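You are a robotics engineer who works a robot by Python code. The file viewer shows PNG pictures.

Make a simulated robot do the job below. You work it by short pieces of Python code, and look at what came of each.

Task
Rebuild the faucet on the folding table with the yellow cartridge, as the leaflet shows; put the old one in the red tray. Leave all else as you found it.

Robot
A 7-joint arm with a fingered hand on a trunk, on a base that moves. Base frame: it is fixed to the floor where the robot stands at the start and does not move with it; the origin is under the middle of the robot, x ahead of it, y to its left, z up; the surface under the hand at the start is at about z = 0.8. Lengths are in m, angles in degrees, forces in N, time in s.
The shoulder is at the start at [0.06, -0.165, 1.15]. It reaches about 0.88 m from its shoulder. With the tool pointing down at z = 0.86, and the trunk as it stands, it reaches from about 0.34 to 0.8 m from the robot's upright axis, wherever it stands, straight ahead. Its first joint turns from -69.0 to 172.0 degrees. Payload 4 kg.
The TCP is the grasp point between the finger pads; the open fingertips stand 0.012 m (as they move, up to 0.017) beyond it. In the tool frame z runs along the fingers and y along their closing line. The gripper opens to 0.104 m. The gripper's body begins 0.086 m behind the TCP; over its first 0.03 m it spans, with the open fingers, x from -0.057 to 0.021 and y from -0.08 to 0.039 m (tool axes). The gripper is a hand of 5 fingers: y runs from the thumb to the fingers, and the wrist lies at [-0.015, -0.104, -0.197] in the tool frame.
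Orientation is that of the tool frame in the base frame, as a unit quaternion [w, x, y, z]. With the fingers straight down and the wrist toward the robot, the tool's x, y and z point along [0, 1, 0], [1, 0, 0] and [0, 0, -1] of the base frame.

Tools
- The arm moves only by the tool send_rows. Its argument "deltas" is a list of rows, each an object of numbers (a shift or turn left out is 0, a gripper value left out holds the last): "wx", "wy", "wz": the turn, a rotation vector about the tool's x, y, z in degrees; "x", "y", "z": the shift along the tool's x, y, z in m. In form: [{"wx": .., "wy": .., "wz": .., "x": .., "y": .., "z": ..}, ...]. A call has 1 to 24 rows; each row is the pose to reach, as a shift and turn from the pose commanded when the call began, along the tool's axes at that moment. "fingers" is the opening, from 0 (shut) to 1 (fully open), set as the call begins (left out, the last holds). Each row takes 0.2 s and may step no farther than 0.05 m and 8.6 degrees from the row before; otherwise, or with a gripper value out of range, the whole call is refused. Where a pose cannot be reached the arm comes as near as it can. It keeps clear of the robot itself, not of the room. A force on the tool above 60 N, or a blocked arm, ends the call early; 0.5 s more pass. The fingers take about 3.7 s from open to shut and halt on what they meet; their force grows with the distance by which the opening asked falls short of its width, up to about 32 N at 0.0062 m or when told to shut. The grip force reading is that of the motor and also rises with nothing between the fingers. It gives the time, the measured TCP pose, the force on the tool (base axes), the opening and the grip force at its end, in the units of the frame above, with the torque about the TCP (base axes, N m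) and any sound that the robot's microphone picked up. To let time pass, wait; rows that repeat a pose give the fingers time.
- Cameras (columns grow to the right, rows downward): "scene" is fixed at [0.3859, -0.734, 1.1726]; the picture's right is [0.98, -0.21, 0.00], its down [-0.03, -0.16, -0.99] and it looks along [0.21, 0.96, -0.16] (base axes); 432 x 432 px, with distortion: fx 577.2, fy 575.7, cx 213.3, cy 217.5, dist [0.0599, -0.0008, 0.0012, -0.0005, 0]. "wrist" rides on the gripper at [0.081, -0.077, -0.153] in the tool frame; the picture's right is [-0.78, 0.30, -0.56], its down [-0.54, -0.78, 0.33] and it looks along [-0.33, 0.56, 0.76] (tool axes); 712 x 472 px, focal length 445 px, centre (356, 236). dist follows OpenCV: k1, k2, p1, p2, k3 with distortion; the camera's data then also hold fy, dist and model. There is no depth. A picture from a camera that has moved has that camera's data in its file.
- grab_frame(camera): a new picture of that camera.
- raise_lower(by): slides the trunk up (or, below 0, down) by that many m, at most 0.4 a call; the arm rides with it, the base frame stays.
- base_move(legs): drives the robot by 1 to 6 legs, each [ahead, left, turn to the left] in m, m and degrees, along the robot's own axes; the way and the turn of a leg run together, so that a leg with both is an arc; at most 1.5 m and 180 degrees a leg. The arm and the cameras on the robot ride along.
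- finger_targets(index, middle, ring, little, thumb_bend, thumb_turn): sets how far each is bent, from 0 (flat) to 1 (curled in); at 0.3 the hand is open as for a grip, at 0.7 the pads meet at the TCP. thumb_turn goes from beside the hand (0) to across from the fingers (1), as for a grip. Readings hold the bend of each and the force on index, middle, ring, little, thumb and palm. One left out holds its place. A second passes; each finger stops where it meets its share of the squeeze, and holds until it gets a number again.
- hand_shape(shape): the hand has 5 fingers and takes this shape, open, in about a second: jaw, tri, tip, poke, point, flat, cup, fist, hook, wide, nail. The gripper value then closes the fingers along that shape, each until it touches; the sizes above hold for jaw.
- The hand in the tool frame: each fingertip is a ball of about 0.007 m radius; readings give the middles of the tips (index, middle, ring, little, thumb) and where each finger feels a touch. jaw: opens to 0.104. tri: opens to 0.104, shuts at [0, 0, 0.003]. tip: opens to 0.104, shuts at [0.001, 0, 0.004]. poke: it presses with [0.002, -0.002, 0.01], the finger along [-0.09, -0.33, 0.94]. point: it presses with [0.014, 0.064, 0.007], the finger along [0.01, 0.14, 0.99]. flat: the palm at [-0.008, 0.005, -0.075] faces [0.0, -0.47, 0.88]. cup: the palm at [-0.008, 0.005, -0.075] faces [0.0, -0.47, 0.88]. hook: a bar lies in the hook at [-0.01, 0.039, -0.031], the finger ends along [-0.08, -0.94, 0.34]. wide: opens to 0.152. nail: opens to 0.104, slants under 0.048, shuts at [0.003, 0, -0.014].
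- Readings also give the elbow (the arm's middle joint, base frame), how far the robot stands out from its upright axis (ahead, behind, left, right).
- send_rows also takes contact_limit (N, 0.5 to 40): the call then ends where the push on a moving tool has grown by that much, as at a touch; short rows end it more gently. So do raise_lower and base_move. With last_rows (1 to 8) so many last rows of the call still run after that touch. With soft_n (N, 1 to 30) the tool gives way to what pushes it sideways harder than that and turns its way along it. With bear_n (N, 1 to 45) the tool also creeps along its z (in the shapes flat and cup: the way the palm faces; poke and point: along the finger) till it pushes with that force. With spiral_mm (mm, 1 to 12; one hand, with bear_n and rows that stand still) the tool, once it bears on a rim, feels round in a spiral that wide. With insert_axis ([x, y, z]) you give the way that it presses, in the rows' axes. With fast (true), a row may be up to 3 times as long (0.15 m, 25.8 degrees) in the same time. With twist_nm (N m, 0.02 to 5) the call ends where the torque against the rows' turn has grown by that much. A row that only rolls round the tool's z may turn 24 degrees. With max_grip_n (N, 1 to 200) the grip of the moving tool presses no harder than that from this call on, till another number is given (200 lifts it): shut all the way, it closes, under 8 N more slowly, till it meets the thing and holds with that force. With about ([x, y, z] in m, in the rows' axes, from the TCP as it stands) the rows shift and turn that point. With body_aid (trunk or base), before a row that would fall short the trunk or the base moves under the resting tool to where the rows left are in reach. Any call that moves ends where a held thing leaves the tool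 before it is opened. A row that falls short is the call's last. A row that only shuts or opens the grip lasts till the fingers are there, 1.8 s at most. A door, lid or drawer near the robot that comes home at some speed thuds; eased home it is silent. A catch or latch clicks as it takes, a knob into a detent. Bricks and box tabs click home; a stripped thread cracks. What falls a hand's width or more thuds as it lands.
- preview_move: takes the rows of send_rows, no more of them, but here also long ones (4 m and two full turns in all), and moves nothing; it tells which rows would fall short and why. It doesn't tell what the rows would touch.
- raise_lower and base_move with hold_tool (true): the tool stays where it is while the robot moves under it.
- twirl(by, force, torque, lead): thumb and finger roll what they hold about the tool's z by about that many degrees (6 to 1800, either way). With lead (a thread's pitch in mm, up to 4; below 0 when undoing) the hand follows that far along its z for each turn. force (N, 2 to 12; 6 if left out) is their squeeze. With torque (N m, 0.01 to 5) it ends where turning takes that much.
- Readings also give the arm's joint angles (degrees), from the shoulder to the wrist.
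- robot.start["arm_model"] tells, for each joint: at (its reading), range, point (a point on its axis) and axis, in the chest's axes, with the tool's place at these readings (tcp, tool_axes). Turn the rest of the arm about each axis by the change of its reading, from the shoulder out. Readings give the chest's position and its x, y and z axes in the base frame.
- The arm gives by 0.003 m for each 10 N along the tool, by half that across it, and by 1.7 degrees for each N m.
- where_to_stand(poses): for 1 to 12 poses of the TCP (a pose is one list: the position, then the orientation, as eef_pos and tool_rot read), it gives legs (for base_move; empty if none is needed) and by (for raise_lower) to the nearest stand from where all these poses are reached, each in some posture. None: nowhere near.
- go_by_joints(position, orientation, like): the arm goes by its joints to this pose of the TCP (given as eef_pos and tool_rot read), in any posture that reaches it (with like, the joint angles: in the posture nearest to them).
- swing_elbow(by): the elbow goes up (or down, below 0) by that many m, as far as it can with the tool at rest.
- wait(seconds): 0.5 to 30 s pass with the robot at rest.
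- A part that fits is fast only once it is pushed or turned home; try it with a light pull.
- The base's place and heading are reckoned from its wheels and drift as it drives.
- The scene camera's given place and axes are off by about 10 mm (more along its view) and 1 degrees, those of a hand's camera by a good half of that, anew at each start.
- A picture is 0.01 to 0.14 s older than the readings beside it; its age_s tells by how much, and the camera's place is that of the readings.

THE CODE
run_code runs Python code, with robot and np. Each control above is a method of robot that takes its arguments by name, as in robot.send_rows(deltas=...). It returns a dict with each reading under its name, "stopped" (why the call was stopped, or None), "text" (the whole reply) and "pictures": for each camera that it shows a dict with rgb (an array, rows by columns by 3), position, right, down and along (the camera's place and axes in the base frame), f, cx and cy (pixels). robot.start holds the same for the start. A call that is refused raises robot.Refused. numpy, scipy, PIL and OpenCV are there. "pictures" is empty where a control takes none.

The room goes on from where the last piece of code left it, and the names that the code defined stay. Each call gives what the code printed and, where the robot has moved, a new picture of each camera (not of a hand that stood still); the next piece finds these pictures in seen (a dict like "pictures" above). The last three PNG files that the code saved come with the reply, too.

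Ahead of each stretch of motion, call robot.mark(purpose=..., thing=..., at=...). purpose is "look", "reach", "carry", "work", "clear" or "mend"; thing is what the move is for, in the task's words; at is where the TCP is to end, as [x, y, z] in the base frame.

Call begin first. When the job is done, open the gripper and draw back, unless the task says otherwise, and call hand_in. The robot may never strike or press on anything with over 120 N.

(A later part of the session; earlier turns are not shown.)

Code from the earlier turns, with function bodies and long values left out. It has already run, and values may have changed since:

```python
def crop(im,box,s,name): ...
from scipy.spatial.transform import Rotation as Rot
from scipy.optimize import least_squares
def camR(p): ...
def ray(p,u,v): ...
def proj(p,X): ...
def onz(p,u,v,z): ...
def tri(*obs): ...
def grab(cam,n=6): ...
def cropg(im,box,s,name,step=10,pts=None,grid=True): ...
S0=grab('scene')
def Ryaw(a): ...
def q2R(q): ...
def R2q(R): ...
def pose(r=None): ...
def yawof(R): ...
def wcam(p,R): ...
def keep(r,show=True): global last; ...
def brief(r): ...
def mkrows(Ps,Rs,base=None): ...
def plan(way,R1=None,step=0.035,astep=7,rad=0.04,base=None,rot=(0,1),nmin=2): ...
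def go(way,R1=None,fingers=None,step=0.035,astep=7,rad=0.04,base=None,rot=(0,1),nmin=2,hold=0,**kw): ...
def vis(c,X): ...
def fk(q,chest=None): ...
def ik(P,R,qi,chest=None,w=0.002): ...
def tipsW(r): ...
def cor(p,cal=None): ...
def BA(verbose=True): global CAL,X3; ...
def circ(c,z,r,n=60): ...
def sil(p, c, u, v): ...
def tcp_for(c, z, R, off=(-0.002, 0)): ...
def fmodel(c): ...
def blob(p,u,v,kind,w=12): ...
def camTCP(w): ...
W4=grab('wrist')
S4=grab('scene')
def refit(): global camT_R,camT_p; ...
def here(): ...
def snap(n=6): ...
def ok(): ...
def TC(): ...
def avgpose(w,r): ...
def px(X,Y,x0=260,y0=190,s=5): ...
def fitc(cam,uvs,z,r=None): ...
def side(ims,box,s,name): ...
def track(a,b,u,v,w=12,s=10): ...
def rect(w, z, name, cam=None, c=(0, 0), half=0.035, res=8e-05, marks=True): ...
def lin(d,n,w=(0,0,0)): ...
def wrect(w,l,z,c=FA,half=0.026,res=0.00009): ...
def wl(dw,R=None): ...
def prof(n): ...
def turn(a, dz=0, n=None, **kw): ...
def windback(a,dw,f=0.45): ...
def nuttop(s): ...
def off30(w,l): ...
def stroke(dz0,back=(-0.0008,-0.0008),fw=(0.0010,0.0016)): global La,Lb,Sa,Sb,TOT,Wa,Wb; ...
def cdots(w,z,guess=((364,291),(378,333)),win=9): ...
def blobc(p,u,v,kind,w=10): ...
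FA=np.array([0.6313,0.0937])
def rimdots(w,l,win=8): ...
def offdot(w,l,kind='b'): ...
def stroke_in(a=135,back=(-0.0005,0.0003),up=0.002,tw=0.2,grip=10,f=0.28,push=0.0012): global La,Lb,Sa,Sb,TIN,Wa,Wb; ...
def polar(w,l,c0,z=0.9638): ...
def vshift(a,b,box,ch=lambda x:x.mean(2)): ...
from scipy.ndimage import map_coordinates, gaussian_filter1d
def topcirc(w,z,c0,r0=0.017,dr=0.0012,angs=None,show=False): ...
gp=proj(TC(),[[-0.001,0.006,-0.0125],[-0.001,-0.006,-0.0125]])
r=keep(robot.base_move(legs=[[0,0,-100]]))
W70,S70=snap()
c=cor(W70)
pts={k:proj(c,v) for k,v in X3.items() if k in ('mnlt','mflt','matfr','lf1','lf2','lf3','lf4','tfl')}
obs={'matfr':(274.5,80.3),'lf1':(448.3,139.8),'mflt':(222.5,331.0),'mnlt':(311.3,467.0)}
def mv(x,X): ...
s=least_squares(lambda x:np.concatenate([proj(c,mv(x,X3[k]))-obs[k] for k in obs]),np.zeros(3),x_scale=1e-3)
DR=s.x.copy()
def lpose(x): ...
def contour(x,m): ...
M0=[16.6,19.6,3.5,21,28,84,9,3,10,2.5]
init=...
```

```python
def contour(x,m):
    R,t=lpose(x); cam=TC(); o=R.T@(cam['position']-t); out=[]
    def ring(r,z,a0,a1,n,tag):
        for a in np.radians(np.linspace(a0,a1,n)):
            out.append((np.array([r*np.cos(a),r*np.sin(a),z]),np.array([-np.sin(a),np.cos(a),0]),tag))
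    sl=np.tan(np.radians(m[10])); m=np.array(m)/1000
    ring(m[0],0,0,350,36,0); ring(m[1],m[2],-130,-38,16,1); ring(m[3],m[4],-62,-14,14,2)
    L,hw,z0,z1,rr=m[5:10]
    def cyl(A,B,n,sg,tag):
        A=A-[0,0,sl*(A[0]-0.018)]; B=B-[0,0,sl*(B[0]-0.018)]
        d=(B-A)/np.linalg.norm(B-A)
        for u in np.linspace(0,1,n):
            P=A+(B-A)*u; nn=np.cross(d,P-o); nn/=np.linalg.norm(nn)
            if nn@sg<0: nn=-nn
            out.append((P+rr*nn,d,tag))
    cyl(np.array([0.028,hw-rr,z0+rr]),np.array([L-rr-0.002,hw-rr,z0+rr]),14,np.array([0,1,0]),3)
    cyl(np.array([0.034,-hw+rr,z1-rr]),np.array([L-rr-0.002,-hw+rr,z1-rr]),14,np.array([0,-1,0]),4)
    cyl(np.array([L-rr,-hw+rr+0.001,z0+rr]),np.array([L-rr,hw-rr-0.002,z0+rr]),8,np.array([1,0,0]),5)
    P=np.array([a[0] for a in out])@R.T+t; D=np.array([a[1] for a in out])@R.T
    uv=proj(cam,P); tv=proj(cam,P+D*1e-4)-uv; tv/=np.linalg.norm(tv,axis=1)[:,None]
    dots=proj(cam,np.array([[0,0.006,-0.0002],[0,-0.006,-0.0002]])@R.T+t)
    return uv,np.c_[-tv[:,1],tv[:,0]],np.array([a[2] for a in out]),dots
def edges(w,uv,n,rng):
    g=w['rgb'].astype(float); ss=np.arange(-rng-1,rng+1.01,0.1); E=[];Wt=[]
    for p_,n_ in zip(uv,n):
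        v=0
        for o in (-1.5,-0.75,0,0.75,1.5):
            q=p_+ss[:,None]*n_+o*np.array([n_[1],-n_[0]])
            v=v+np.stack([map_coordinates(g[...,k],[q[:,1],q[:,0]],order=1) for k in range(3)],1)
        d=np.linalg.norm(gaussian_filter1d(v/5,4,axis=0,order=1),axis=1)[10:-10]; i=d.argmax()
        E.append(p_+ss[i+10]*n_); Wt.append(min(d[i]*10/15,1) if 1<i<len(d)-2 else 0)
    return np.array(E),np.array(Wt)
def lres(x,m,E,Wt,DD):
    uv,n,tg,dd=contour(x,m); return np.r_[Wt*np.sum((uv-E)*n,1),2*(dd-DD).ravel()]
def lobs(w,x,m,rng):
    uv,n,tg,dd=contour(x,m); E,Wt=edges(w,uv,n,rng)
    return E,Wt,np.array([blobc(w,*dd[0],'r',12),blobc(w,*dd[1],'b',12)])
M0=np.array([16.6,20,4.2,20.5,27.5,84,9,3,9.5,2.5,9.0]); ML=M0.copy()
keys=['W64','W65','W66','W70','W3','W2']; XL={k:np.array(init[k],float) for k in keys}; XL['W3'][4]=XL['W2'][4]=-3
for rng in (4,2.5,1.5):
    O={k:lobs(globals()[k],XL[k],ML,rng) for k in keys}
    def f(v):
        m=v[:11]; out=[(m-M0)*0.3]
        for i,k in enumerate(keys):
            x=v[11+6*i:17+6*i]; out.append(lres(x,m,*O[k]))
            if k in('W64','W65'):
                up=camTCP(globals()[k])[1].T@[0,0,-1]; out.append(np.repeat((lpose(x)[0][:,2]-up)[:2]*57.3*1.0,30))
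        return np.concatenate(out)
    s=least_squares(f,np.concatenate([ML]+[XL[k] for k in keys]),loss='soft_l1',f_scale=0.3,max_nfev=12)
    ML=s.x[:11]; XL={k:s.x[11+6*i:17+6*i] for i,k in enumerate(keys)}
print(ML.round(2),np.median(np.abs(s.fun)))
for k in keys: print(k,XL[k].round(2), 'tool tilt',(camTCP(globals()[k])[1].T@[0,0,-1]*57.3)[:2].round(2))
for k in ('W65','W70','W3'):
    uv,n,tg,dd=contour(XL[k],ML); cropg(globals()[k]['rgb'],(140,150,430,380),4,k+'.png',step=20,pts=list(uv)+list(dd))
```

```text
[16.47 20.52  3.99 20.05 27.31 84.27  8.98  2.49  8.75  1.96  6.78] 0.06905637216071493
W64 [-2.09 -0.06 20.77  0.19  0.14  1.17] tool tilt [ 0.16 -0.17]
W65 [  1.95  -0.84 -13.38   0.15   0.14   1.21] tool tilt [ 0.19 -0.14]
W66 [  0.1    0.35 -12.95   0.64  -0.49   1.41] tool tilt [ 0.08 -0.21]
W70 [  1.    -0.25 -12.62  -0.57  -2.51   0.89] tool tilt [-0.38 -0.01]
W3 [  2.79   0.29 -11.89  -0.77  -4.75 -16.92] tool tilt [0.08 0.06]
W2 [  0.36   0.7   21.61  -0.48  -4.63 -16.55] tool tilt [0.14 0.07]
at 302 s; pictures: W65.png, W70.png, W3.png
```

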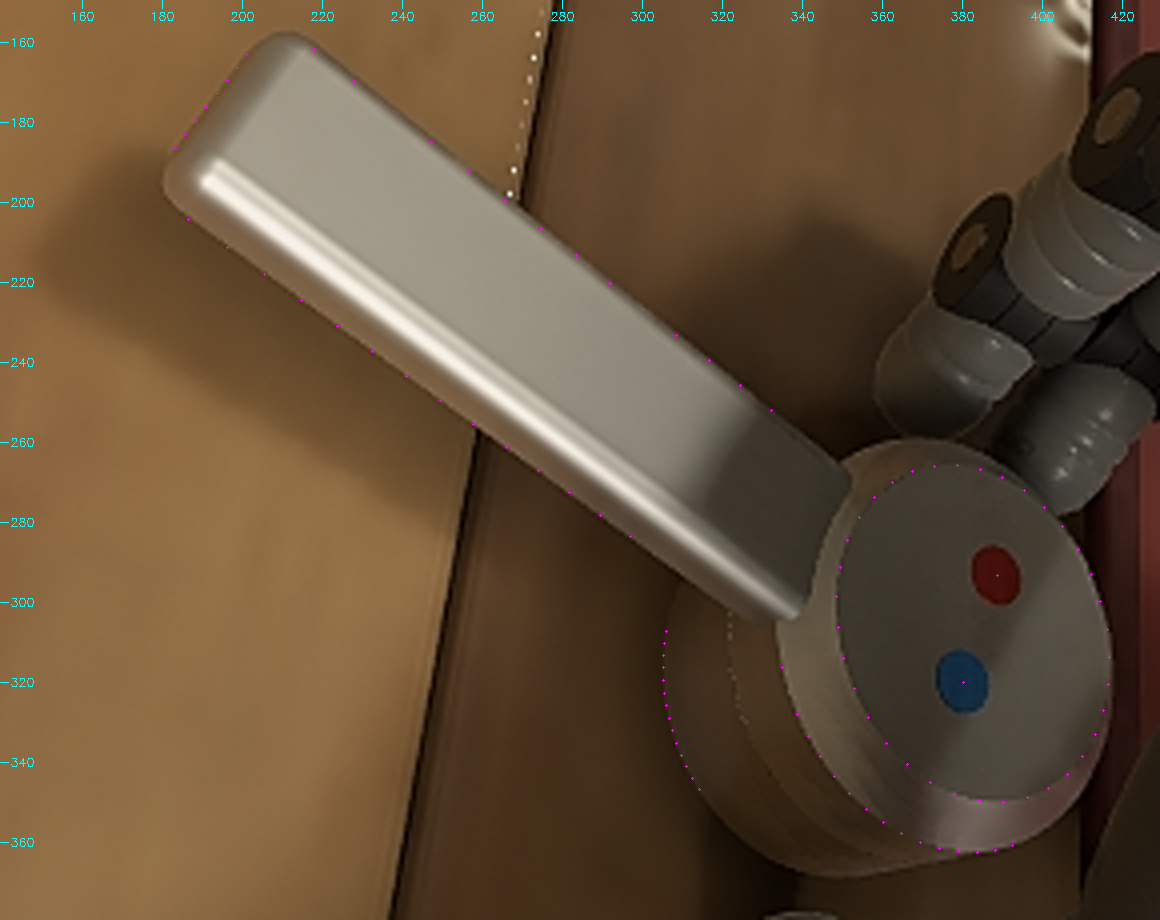

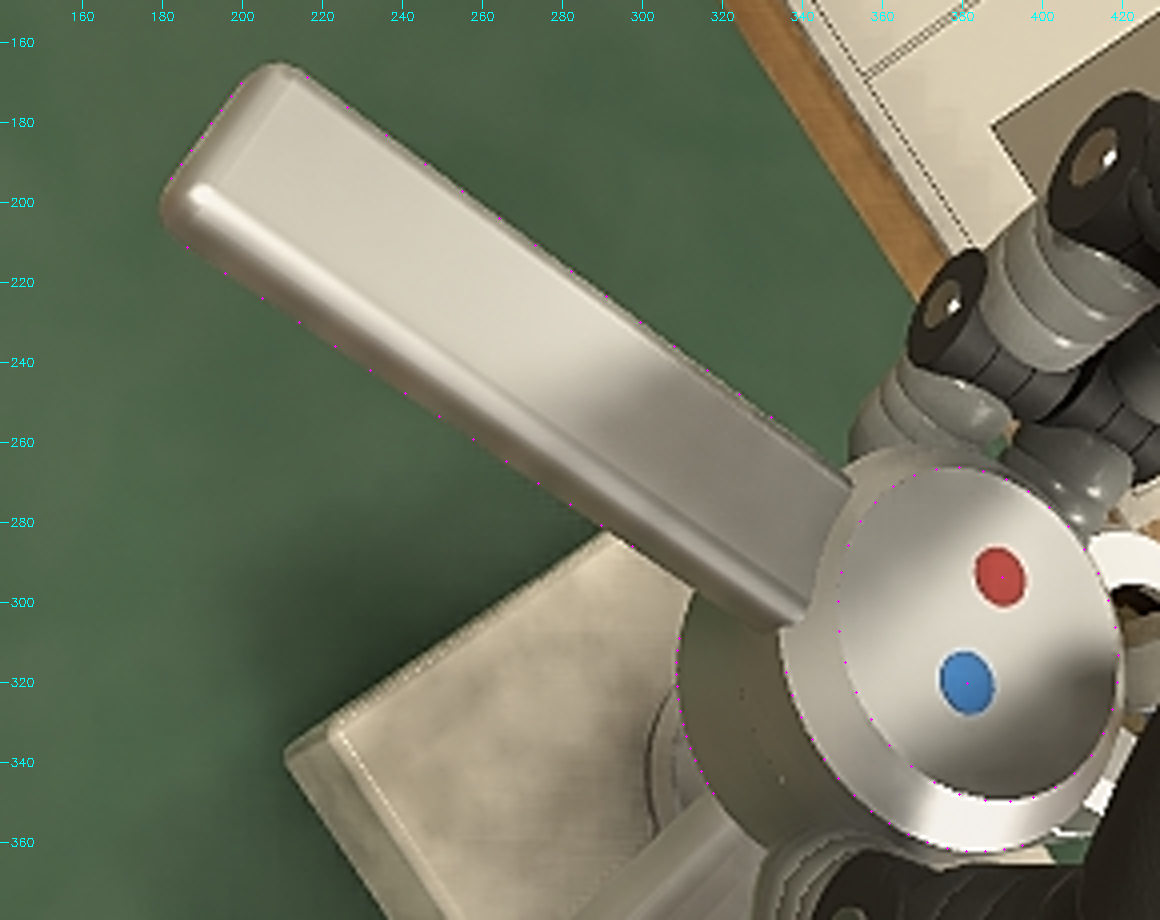

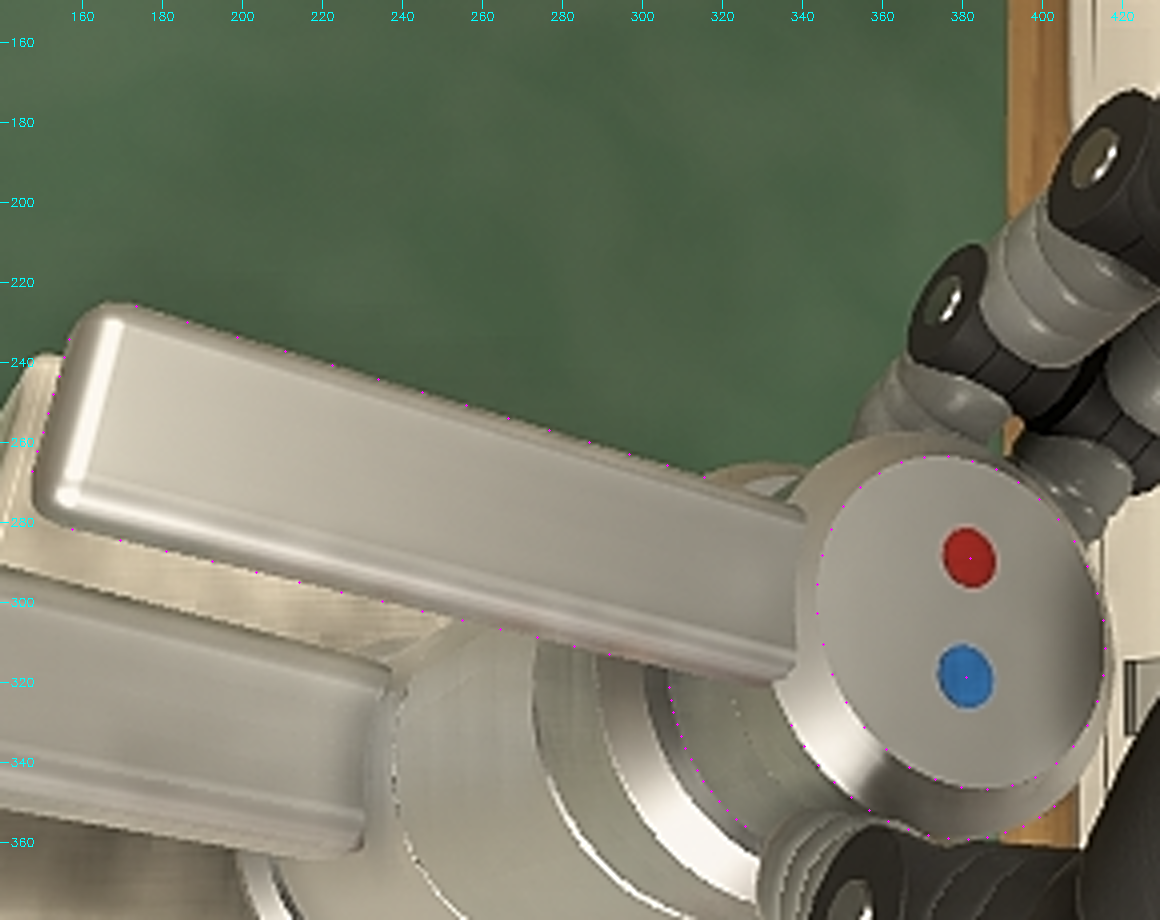

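```python
FB=np.array(FA[:2])+DR[:2]
Rl,tl=lpose(XL['W70']); bot=tl+Rl@[0,0,0.0273]; print(bot)
RT=Ryaw(92.3)@Rot.from_rotvec([0,-0.5,0],degrees=True).as_matrix()@Rl.T
T=np.array([FB[0],FB[1],0.9895+0.011])-RT@bot; print(T,yawof(RT))
robot.mark(purpose='carry',thing='faucet lever',at=[float(T[0]),float(T[1]),0.990])
Ps,Rs=plan([[T[0],T[1],1.04],T],RT,step=0.02,astep=6,rad=0.025,rot=(0,0.85))
pv=robot.preview_move(deltas=mkrows(Ps,Rs))['text']; print(len(Ps),pv)
assert pv.startswith('every row')
r=keep(robot.send_rows(deltas=mkrows(Ps,Rs))); ok()
W71,S71=snap(10)
def lfit(w,x):
    x=np.array(x,float)
    for rng in (4,2,1.5):
        o=lobs(w,x,ML,rng); s=least_squares(lambda v:lres(v,ML,*o),x,loss='soft_l1',f_scale=0.3); x=s.x
    return x
x71=lfit(W71,XL['W70']); print(x71.round(2))
cropg(W71['rgb'],(200,240,440,420),5,'a.png',step=20)
side([S71,S4,S0],(180,200,280,290),6,'b.png')
```

```text
[-0.0002  0.      0.0147]
[0.6286 0.0932 1.0151] 93.19773186653777
16 every row is in reach
fingertips at the last pose, as now bent (base frame): [[0.617, 0.118, 1.011], [0.635, 0.119, 1.01], [0.655, 0.093, 1.079], [0.667, 0.093, 1.084], [0.629, 0.069, 1.012]]
t 306.3 pos [0.6269 0.0948 1.0146] yaw 93.0 tilt 1.9 F [0.5, -0.2, -1.1] M [0.04, 0.0, -0.01] gap 0.0348 grip 7.2 ff [3.8, 3.0, 0.0, 0.0, 6.6, 0.0] stop: None
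    touch : [[0.0079, 0.019, 0.0034], [-0.006, 0.0191, 0.0048], None, None, [0.0022, -0.0193, 0.003]]
    joints allow a turn about the tool's z of : [160.0, -20.0]
[  1.02  -0.29 -12.6   -0.2   -2.62   0.87]
at 306 s; pictures: scene, wrist, a.png, b.png
```

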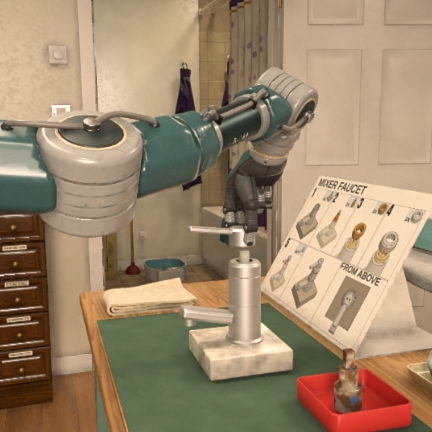

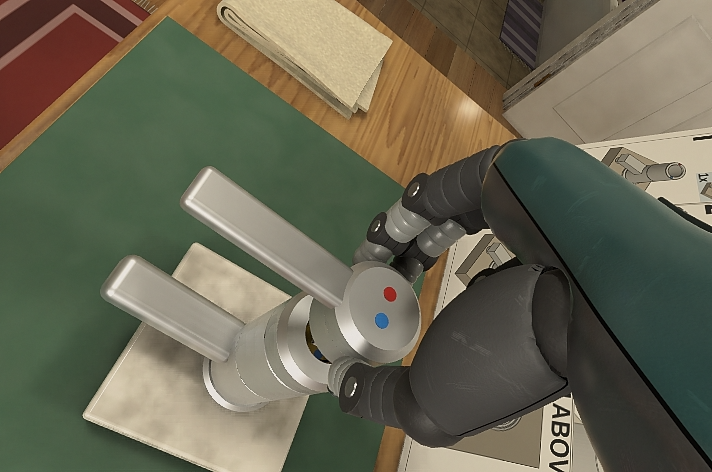

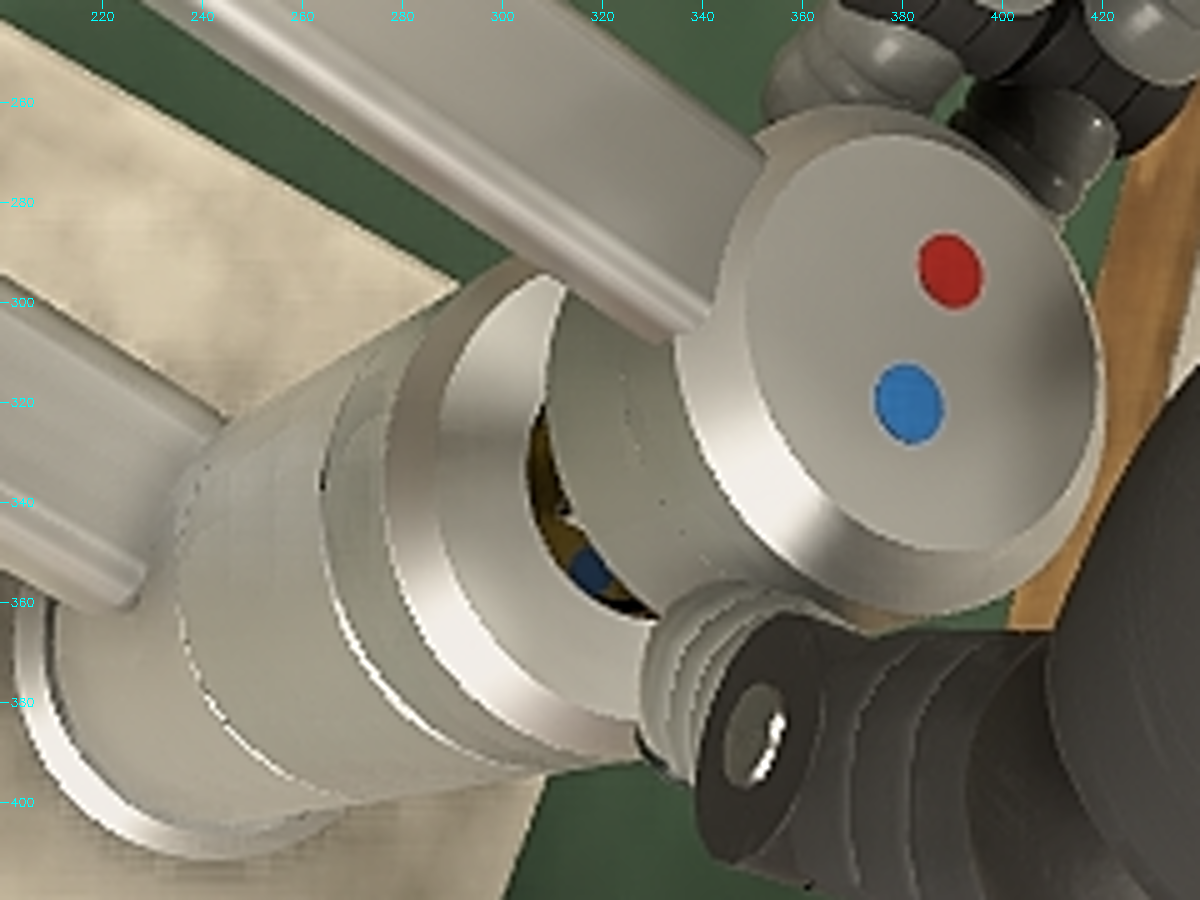

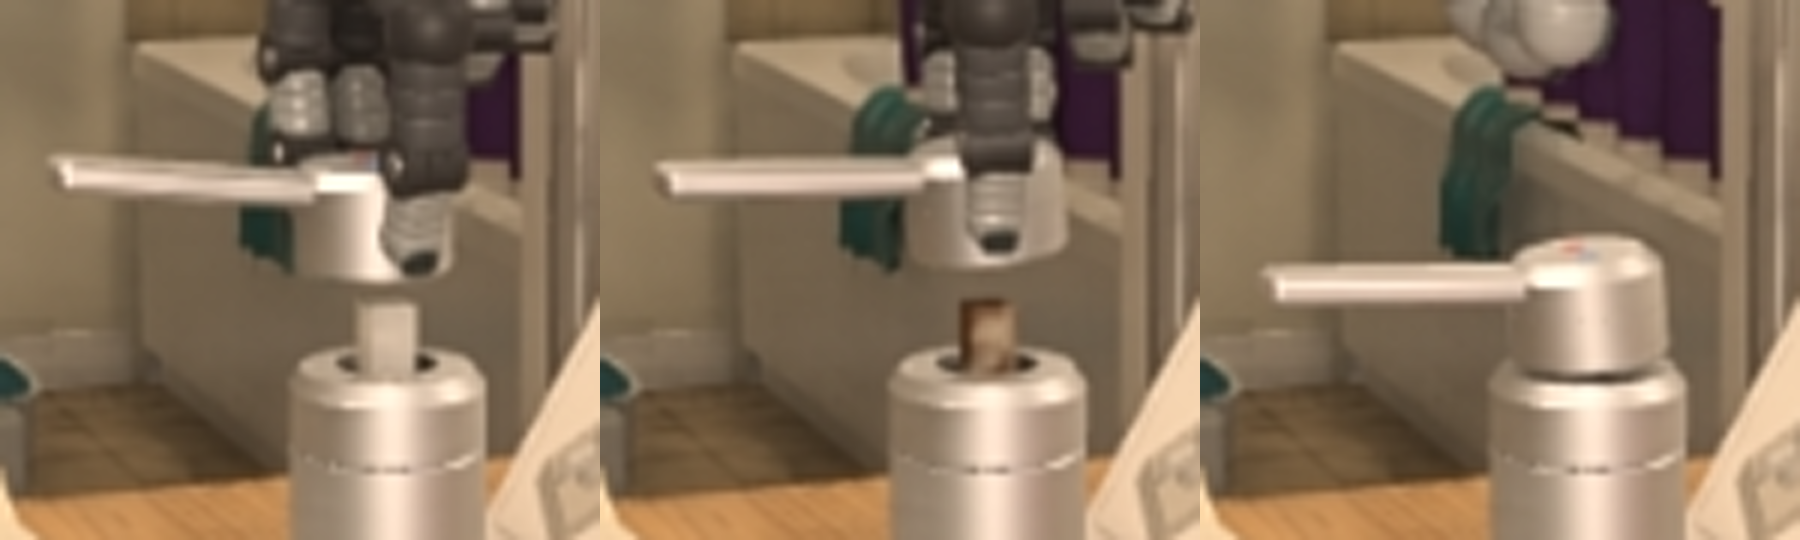

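```python
def capc(w,t,m,arcs):
    dn=camTCP(w)[1].T@[0,0,-1.]; ex=np.cross([0,1,0],dn); ex/=np.linalg.norm(ex); ey=np.cross(dn,ex)
    P=[];D=[]
    for (r_,z_),ar in zip(((m[0],0),(m[1],0),(m[2],m[3]),(m[2],m[4])),arcs):
        if ar is None: continue
        for a in np.radians(np.arange(ar[0],ar[1],5)):
            P.append((np.array(t)+r_*(np.cos(a)*ex+np.sin(a)*ey)+z_*dn)/1000); D.append(-np.sin(a)*ex+np.cos(a)*ey)
    P=np.array(P);D=np.array(D); uv=proj(TC(),P); tv=proj(TC(),P+D*1e-4)-uv; tv/=np.linalg.norm(tv,axis=1)[:,None]
    return uv,np.c_[-tv[:,1],tv[:,0]]
ARC={'Wn':((-170,90),(-190,100),(-80,40),None),'W4':((-95,15),(-110,35),(-110,30),None),'W71':((-95,10),(-95,55),(-100,40),None)}
TCp={'Wn':np.array([-0.5,0,-6.6]),'W4':np.array([0,1.5,47.]),'W71':np.array([-5,0,41.])}
MC=np.array([13.5,21.5,26,4.5,26.])
for rng in (5,3,2,1.5):
    O={k:edges(globals()[k],*capc(globals()[k],TCp[k],MC,ARC[k]),rng) for k in ARC}
    def f(v):
        m=np.r_[v[:4],26]; out=[[(m[2]-26)*10]]
        for i,k in enumerate(ARC):
            uv,n=capc(globals()[k],v[4+3*i:7+3*i],m,ARC[k]); out.append(O[k][1]*np.sum((uv-O[k][0])*n,1))
        return np.concatenate(out)
    s=least_squares(f,np.concatenate([MC[:4]]+[TCp[k] for k in ARC]),loss='soft_l1',f_scale=0.3)
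    MC=np.r_[s.x[:4],26]; TCp={k:s.x[4+3*i:7+3*i] for i,k in enumerate(ARC)}
print(MC.round(2),{k:v.round(2) for k,v in TCp.items()},np.median(np.abs(s.fun)))
for k in ARC:
    w=globals()[k]; p,R=camTCP(w); print(k,p+R@TCp[k]/1000)
    cropg(w['rgb'],(240,240,440,420),5,k+'.png',step=20,pts=capc(w,TCp[k],MC,ARC[k])[0])
x4=lfit(W4,XL['W3']); print(x4.round(2))
for w,x,t in ((W4,x4,TCp['W4']),(W71,x71,TCp['W71'])):
    Rl,tl=lpose(x); b_=tl+Rl@[0,0,0.0273]; R=camTCP(w)[1]
    print('hub bottom minus cap top, world mm',(R@(b_*1000-t)).round(2),'handle dir',np.degrees(np.arctan2(*(R@Rl)[1::-1,0]))%360,'axis',(R@Rl)[:2,2]*57.3)
```

```text
[13.46 23.03 26.    5.65 26.  ] {'Wn': array([-2.55,  1.42, -4.26]), 'W4': array([-0.9 ,  3.77, 50.08]), 'W71': array([-6.87,  1.74, 44.16])} 0.17243066200478535
Wn [0.6331 0.0945 0.9706]
W4 [0.6335 0.0958 0.9696]
W71 [0.632  0.0947 0.9703]
[  3.12   0.03 -11.79  -0.66  -5.38 -17.07]
hub bottom minus cap top, world mm [-2.25 -2.48 34.69] handle dir 182.07105097653374 axis [ 5.3256 -0.07  ]
hub bottom minus cap top, world mm [-5.57 -1.95 29.7 ] handle dir 182.04759236325958 axis [ 0.7547 -0.3405]
at 306 s; pictures: Wn.png, W4.png, W71.png
```

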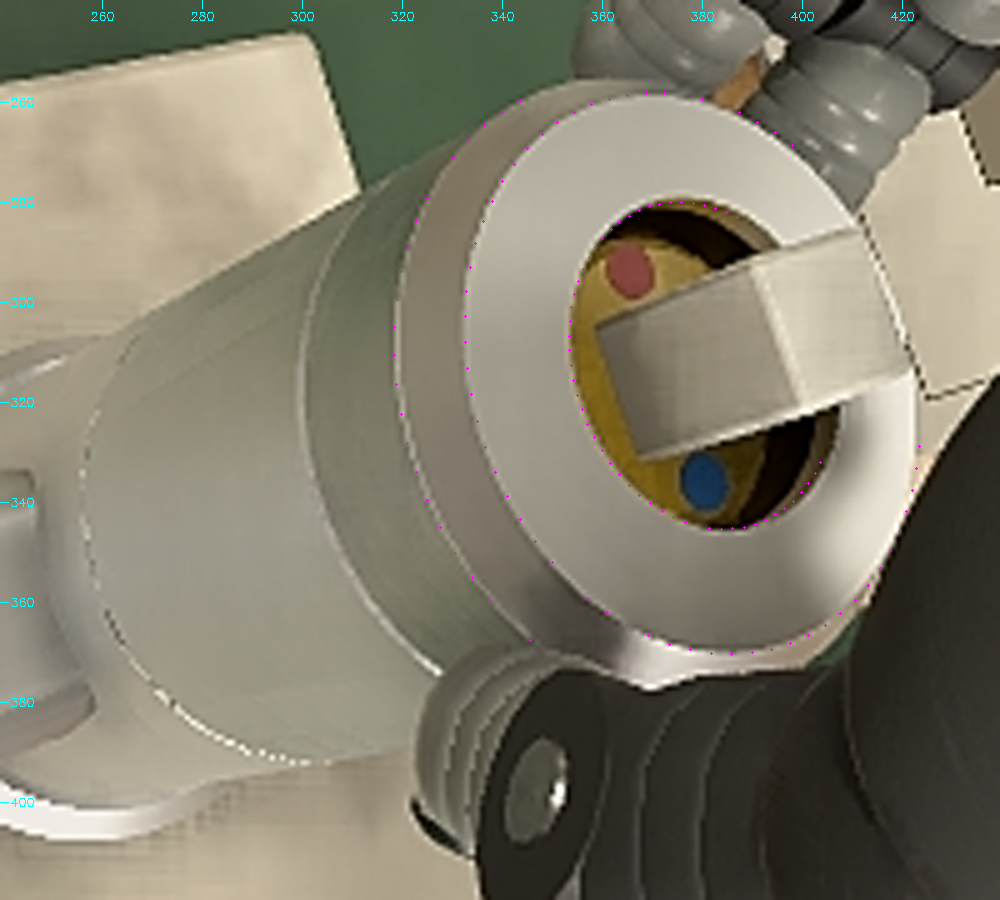

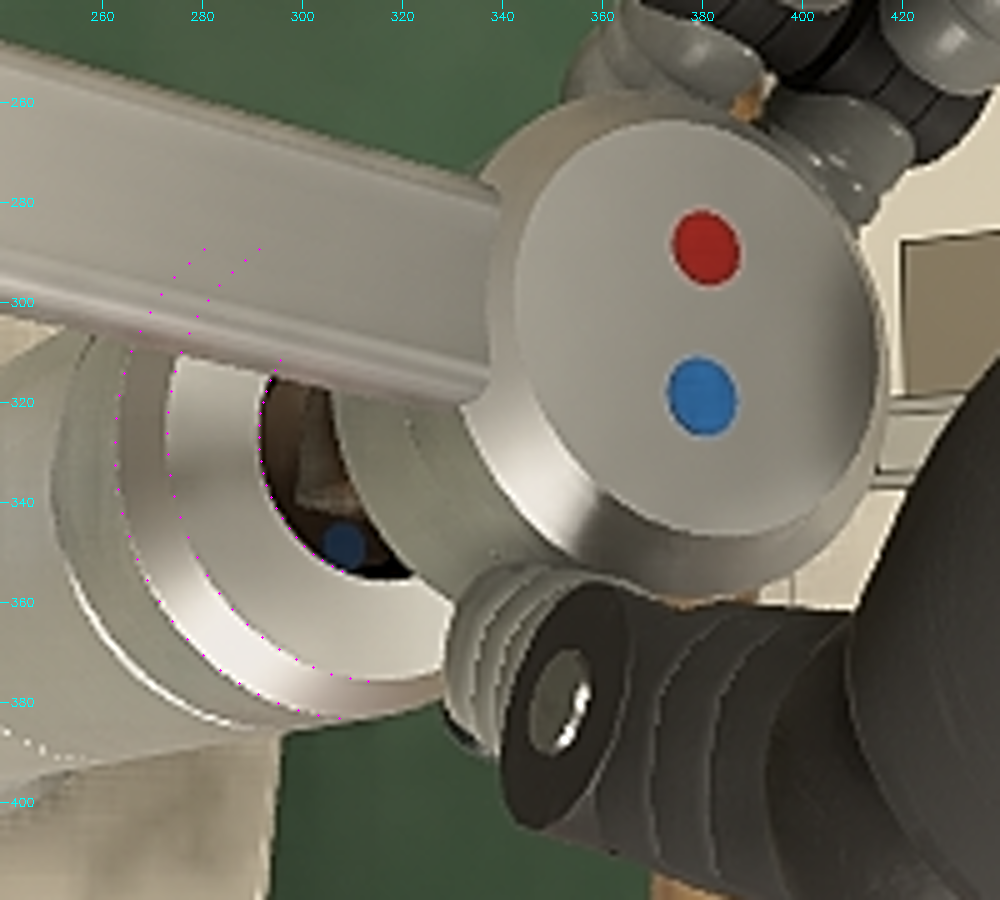

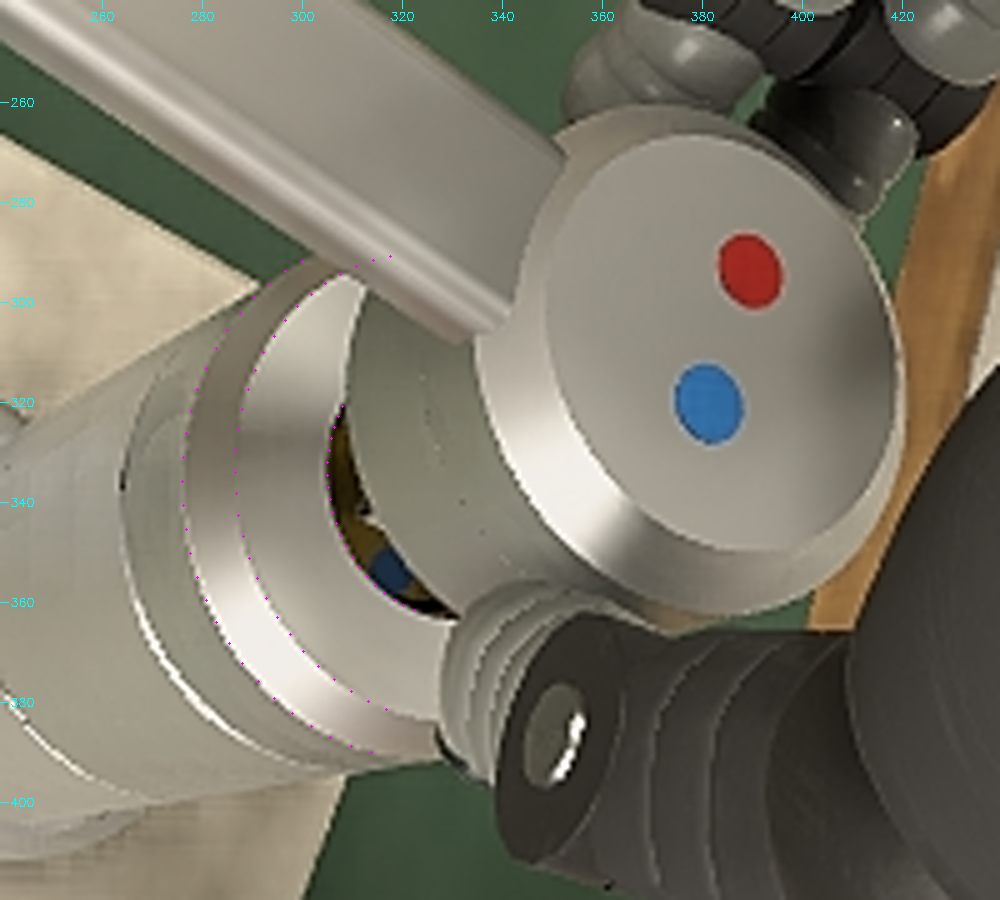

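```python
r=keep(robot.send_rows(deltas=[wl([0.002,0.0002,-0.001]),wl([0.0036,0.0004,-0.004]),wl([0.0038,0.0005,-0.0065])],contact_limit=4))
W72,S72=snap(10)
def capfit(w,t,arcs):
    t=np.array(t,float)
    for rng in (4,2.5,1.5):
        E,Wt=edges(w,*capc(w,t,MC,arcs),rng)
        def f(v):
            uv,n=capc(w,[v[0],v[1],t[2]],MC,arcs); return Wt*np.sum((uv-E)*n,1)
        s=least_squares(f,t[:2],loss='soft_l1',f_scale=0.3); t[:2]=s.x
    return t
def report(w,s_,x0,t0,zc=0.9703):
    p,R=camTCP(w); x=lfit(w,x0); arcs=(None,(-90,45),(-95,35),None)
    t=capfit(w,[t0[0],t0[1],(p[2]-zc)*1000],arcs)
    Rl,tl=lpose(x); b_=tl+Rl@[0,0,0.0273]; o=TC()['position']*1000; t2=t+(o-t)*3.5/(t[2]-o[2])
    print('lever',x.round(2),'cap',t.round(2),'TCP',p)
    print('hub bottom minus cap top, world mm',(R@(b_*1000-t2)).round(2),'handle dir',round(np.degrees(np.arctan2(*(R@Rl)[1::-1,0]))%360,2),'axis',((R@Rl)[:2,2]*57.3).round(2))
    cropg(w['rgb'],(240,240,440,420),5,'a.png',step=20,pts=capc(w,t,MC,arcs)[0])
    side([s_,S71,S0],(210,215,280,285),9,'b.png')
    return x,t
report(W71,S71,x71,TCp['W71'])
x72,t72=report(W72,S72,x71,(-3,1.5))
```

```text
t 307.2 pos [0.6318 0.0954 1.0086] yaw 93.0 tilt 1.9 F [-0.2, -0.2, -1.4] M [0.0, -0.02, -0.01] gap 0.0348 grip 7.1 ff [3.8, 3.1, 0.1, 0.1, 6.4, 0.0] stop: None
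    touch : [[0.0079, 0.0193, 0.0042], [-0.007, 0.0187, 0.0045], None, None, [0.0011, -0.0199, 0.0034]]
    joints allow a turn about the tool's z of : [160.0, -10.0]
lever [  1.01  -0.29 -12.6   -0.23  -2.64   0.88] cap [-6.94  1.77 44.34] TCP [0.6266 0.0931 1.0146]
hub bottom minus cap top, world mm [-4.2  -0.47 26.33] handle dir 182.04 axis [ 0.77 -0.31]
lever [  1.02  -0.3  -12.63  -0.33  -2.61   0.85] cap [-2.62  0.82 38.28] TCP [0.6315 0.0939 1.0086]
hub bottom minus cap top, world mm [-0.16  0.72 20.15] handle dir 182.16 axis [ 0.68 -0.27]
at 307 s; pictures: scene, wrist, a.png, b.png
```

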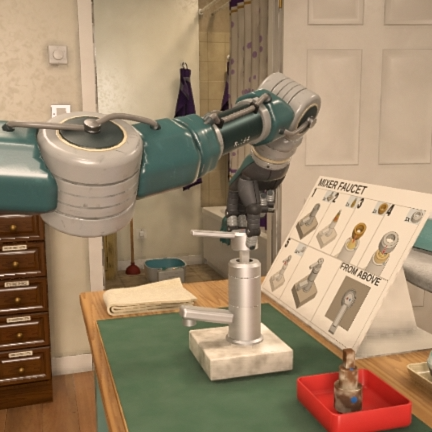

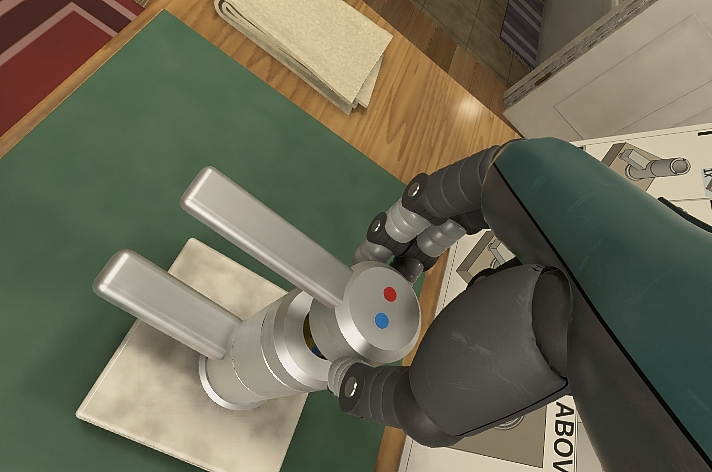

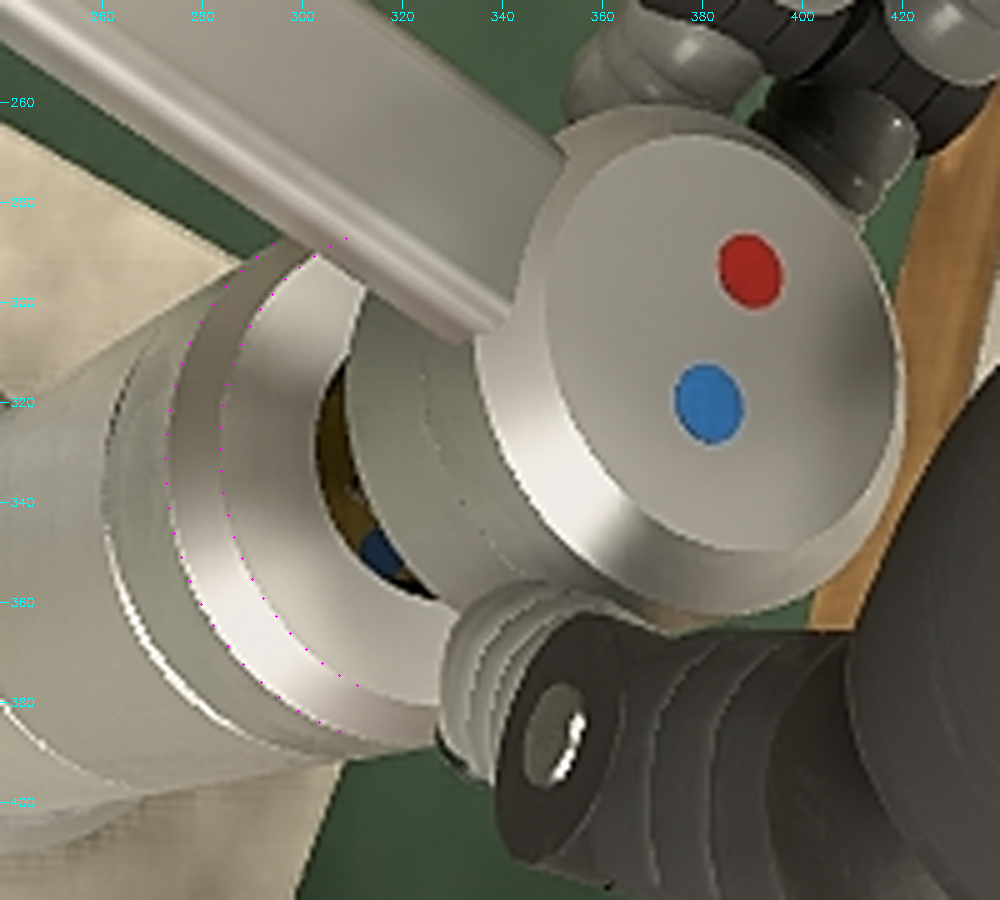

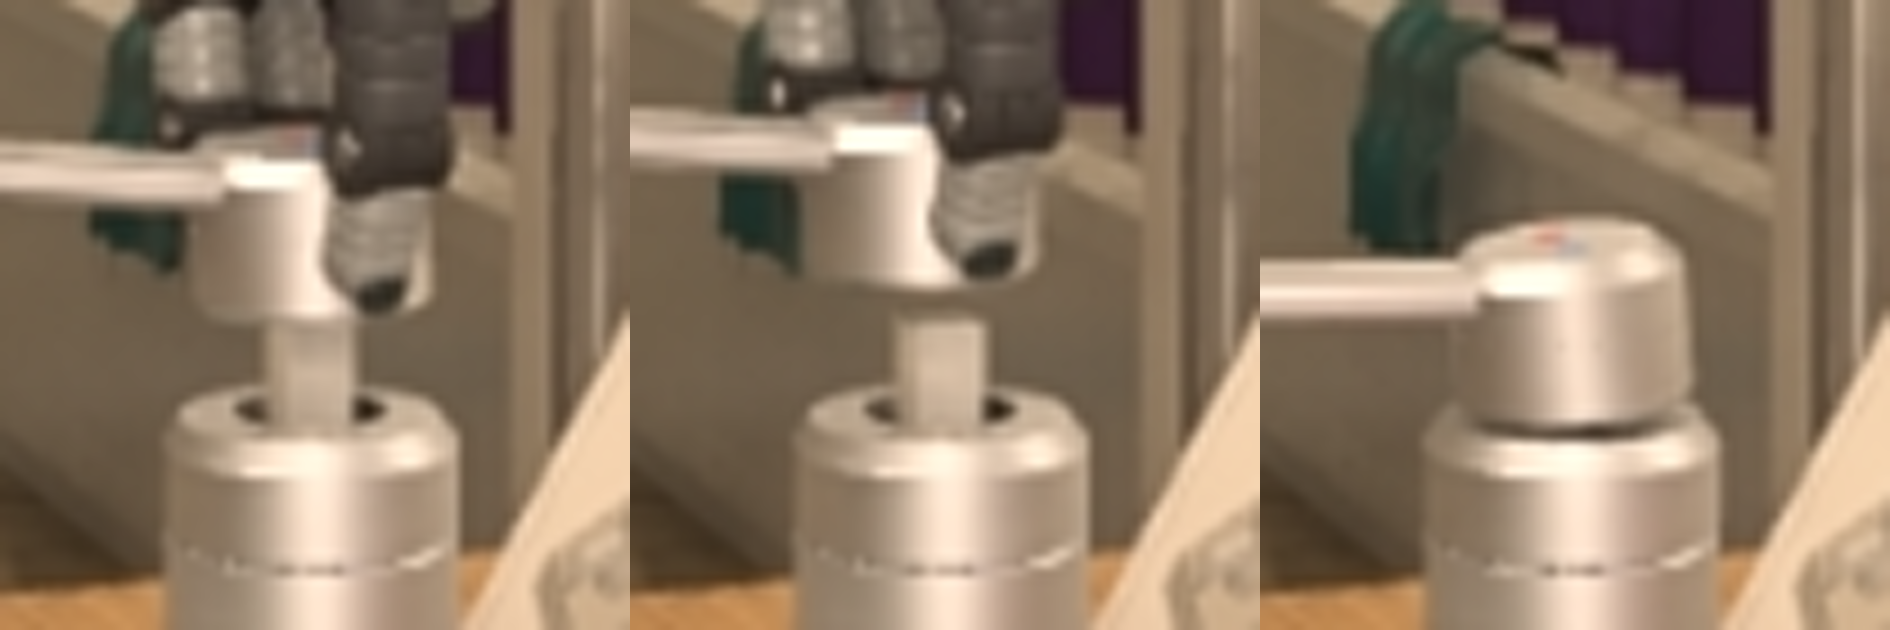

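```python
robot.mark(purpose='work',thing='faucet lever',at=[0.6316,0.094,0.9905])
dzs=[0.0015,0.003,0.0045,0.006,0.008,0.0105,0.013,0.015,0.017,0.0185,0.020,0.0215]
r=keep(robot.send_rows(deltas=[wl([0,-0.0005,-d]) for d in dzs],contact_limit=3.5))
print(r['text'].splitlines()[-3:])
W73,S73=snap(10)
x73,t73=report(W73,S73,x72,(-2.0,1.3))
```

```text
t 310.3 pos [0.6303 0.0946 0.9899] yaw 93.0 tilt 1.9 F [0.2, 0.2, 0.0] M [0.05, -0.03, -0.01] gap 0.0351 grip 7.0 ff [4.2, 2.9, 0.0, 0.0, 6.7, 0.0] stop: stopped in row 12: the force on the tool changed by as much as was asked; the commanded pose now lies on the row's line, as far along as the tool got
    touch : [[0.0077, 0.0195, 0.0037], [-0.0073, 0.0185, 0.0047], None, None, [0.0027, -0.0196, 0.0038]]
    joints allow a turn about the tool's z of : [160.0, -10.0]
    stopped in row 12 : the force on the tool changed by as much as was asked; the commanded pose now lies on the row's line, as far along as the tool got
['chest position: [0.0048, -0.0003, 1.1737]', 'chest axes: [[0.9989, -0.047, -0.0036], [0.047, 0.9989, 0.0008], [0.0036, -0.001, 1.0]]', "stopped in row 12: the force on the tool changed by as much as was asked; the commanded pose now lies on the row's line, as far along as the tool got"]
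lever [  1.19  -0.3  -12.84  -0.15  -2.36   1.84] cap [-1.67  1.1  18.85] TCP [0.6308 0.0929 0.9892]
hub bottom minus cap top, world mm [0.03 0.33 0.91] handle dir 181.05 axis [ 0.46 -0.45]
at 310 s; pictures: scene, wrist, a.png, b.png
```

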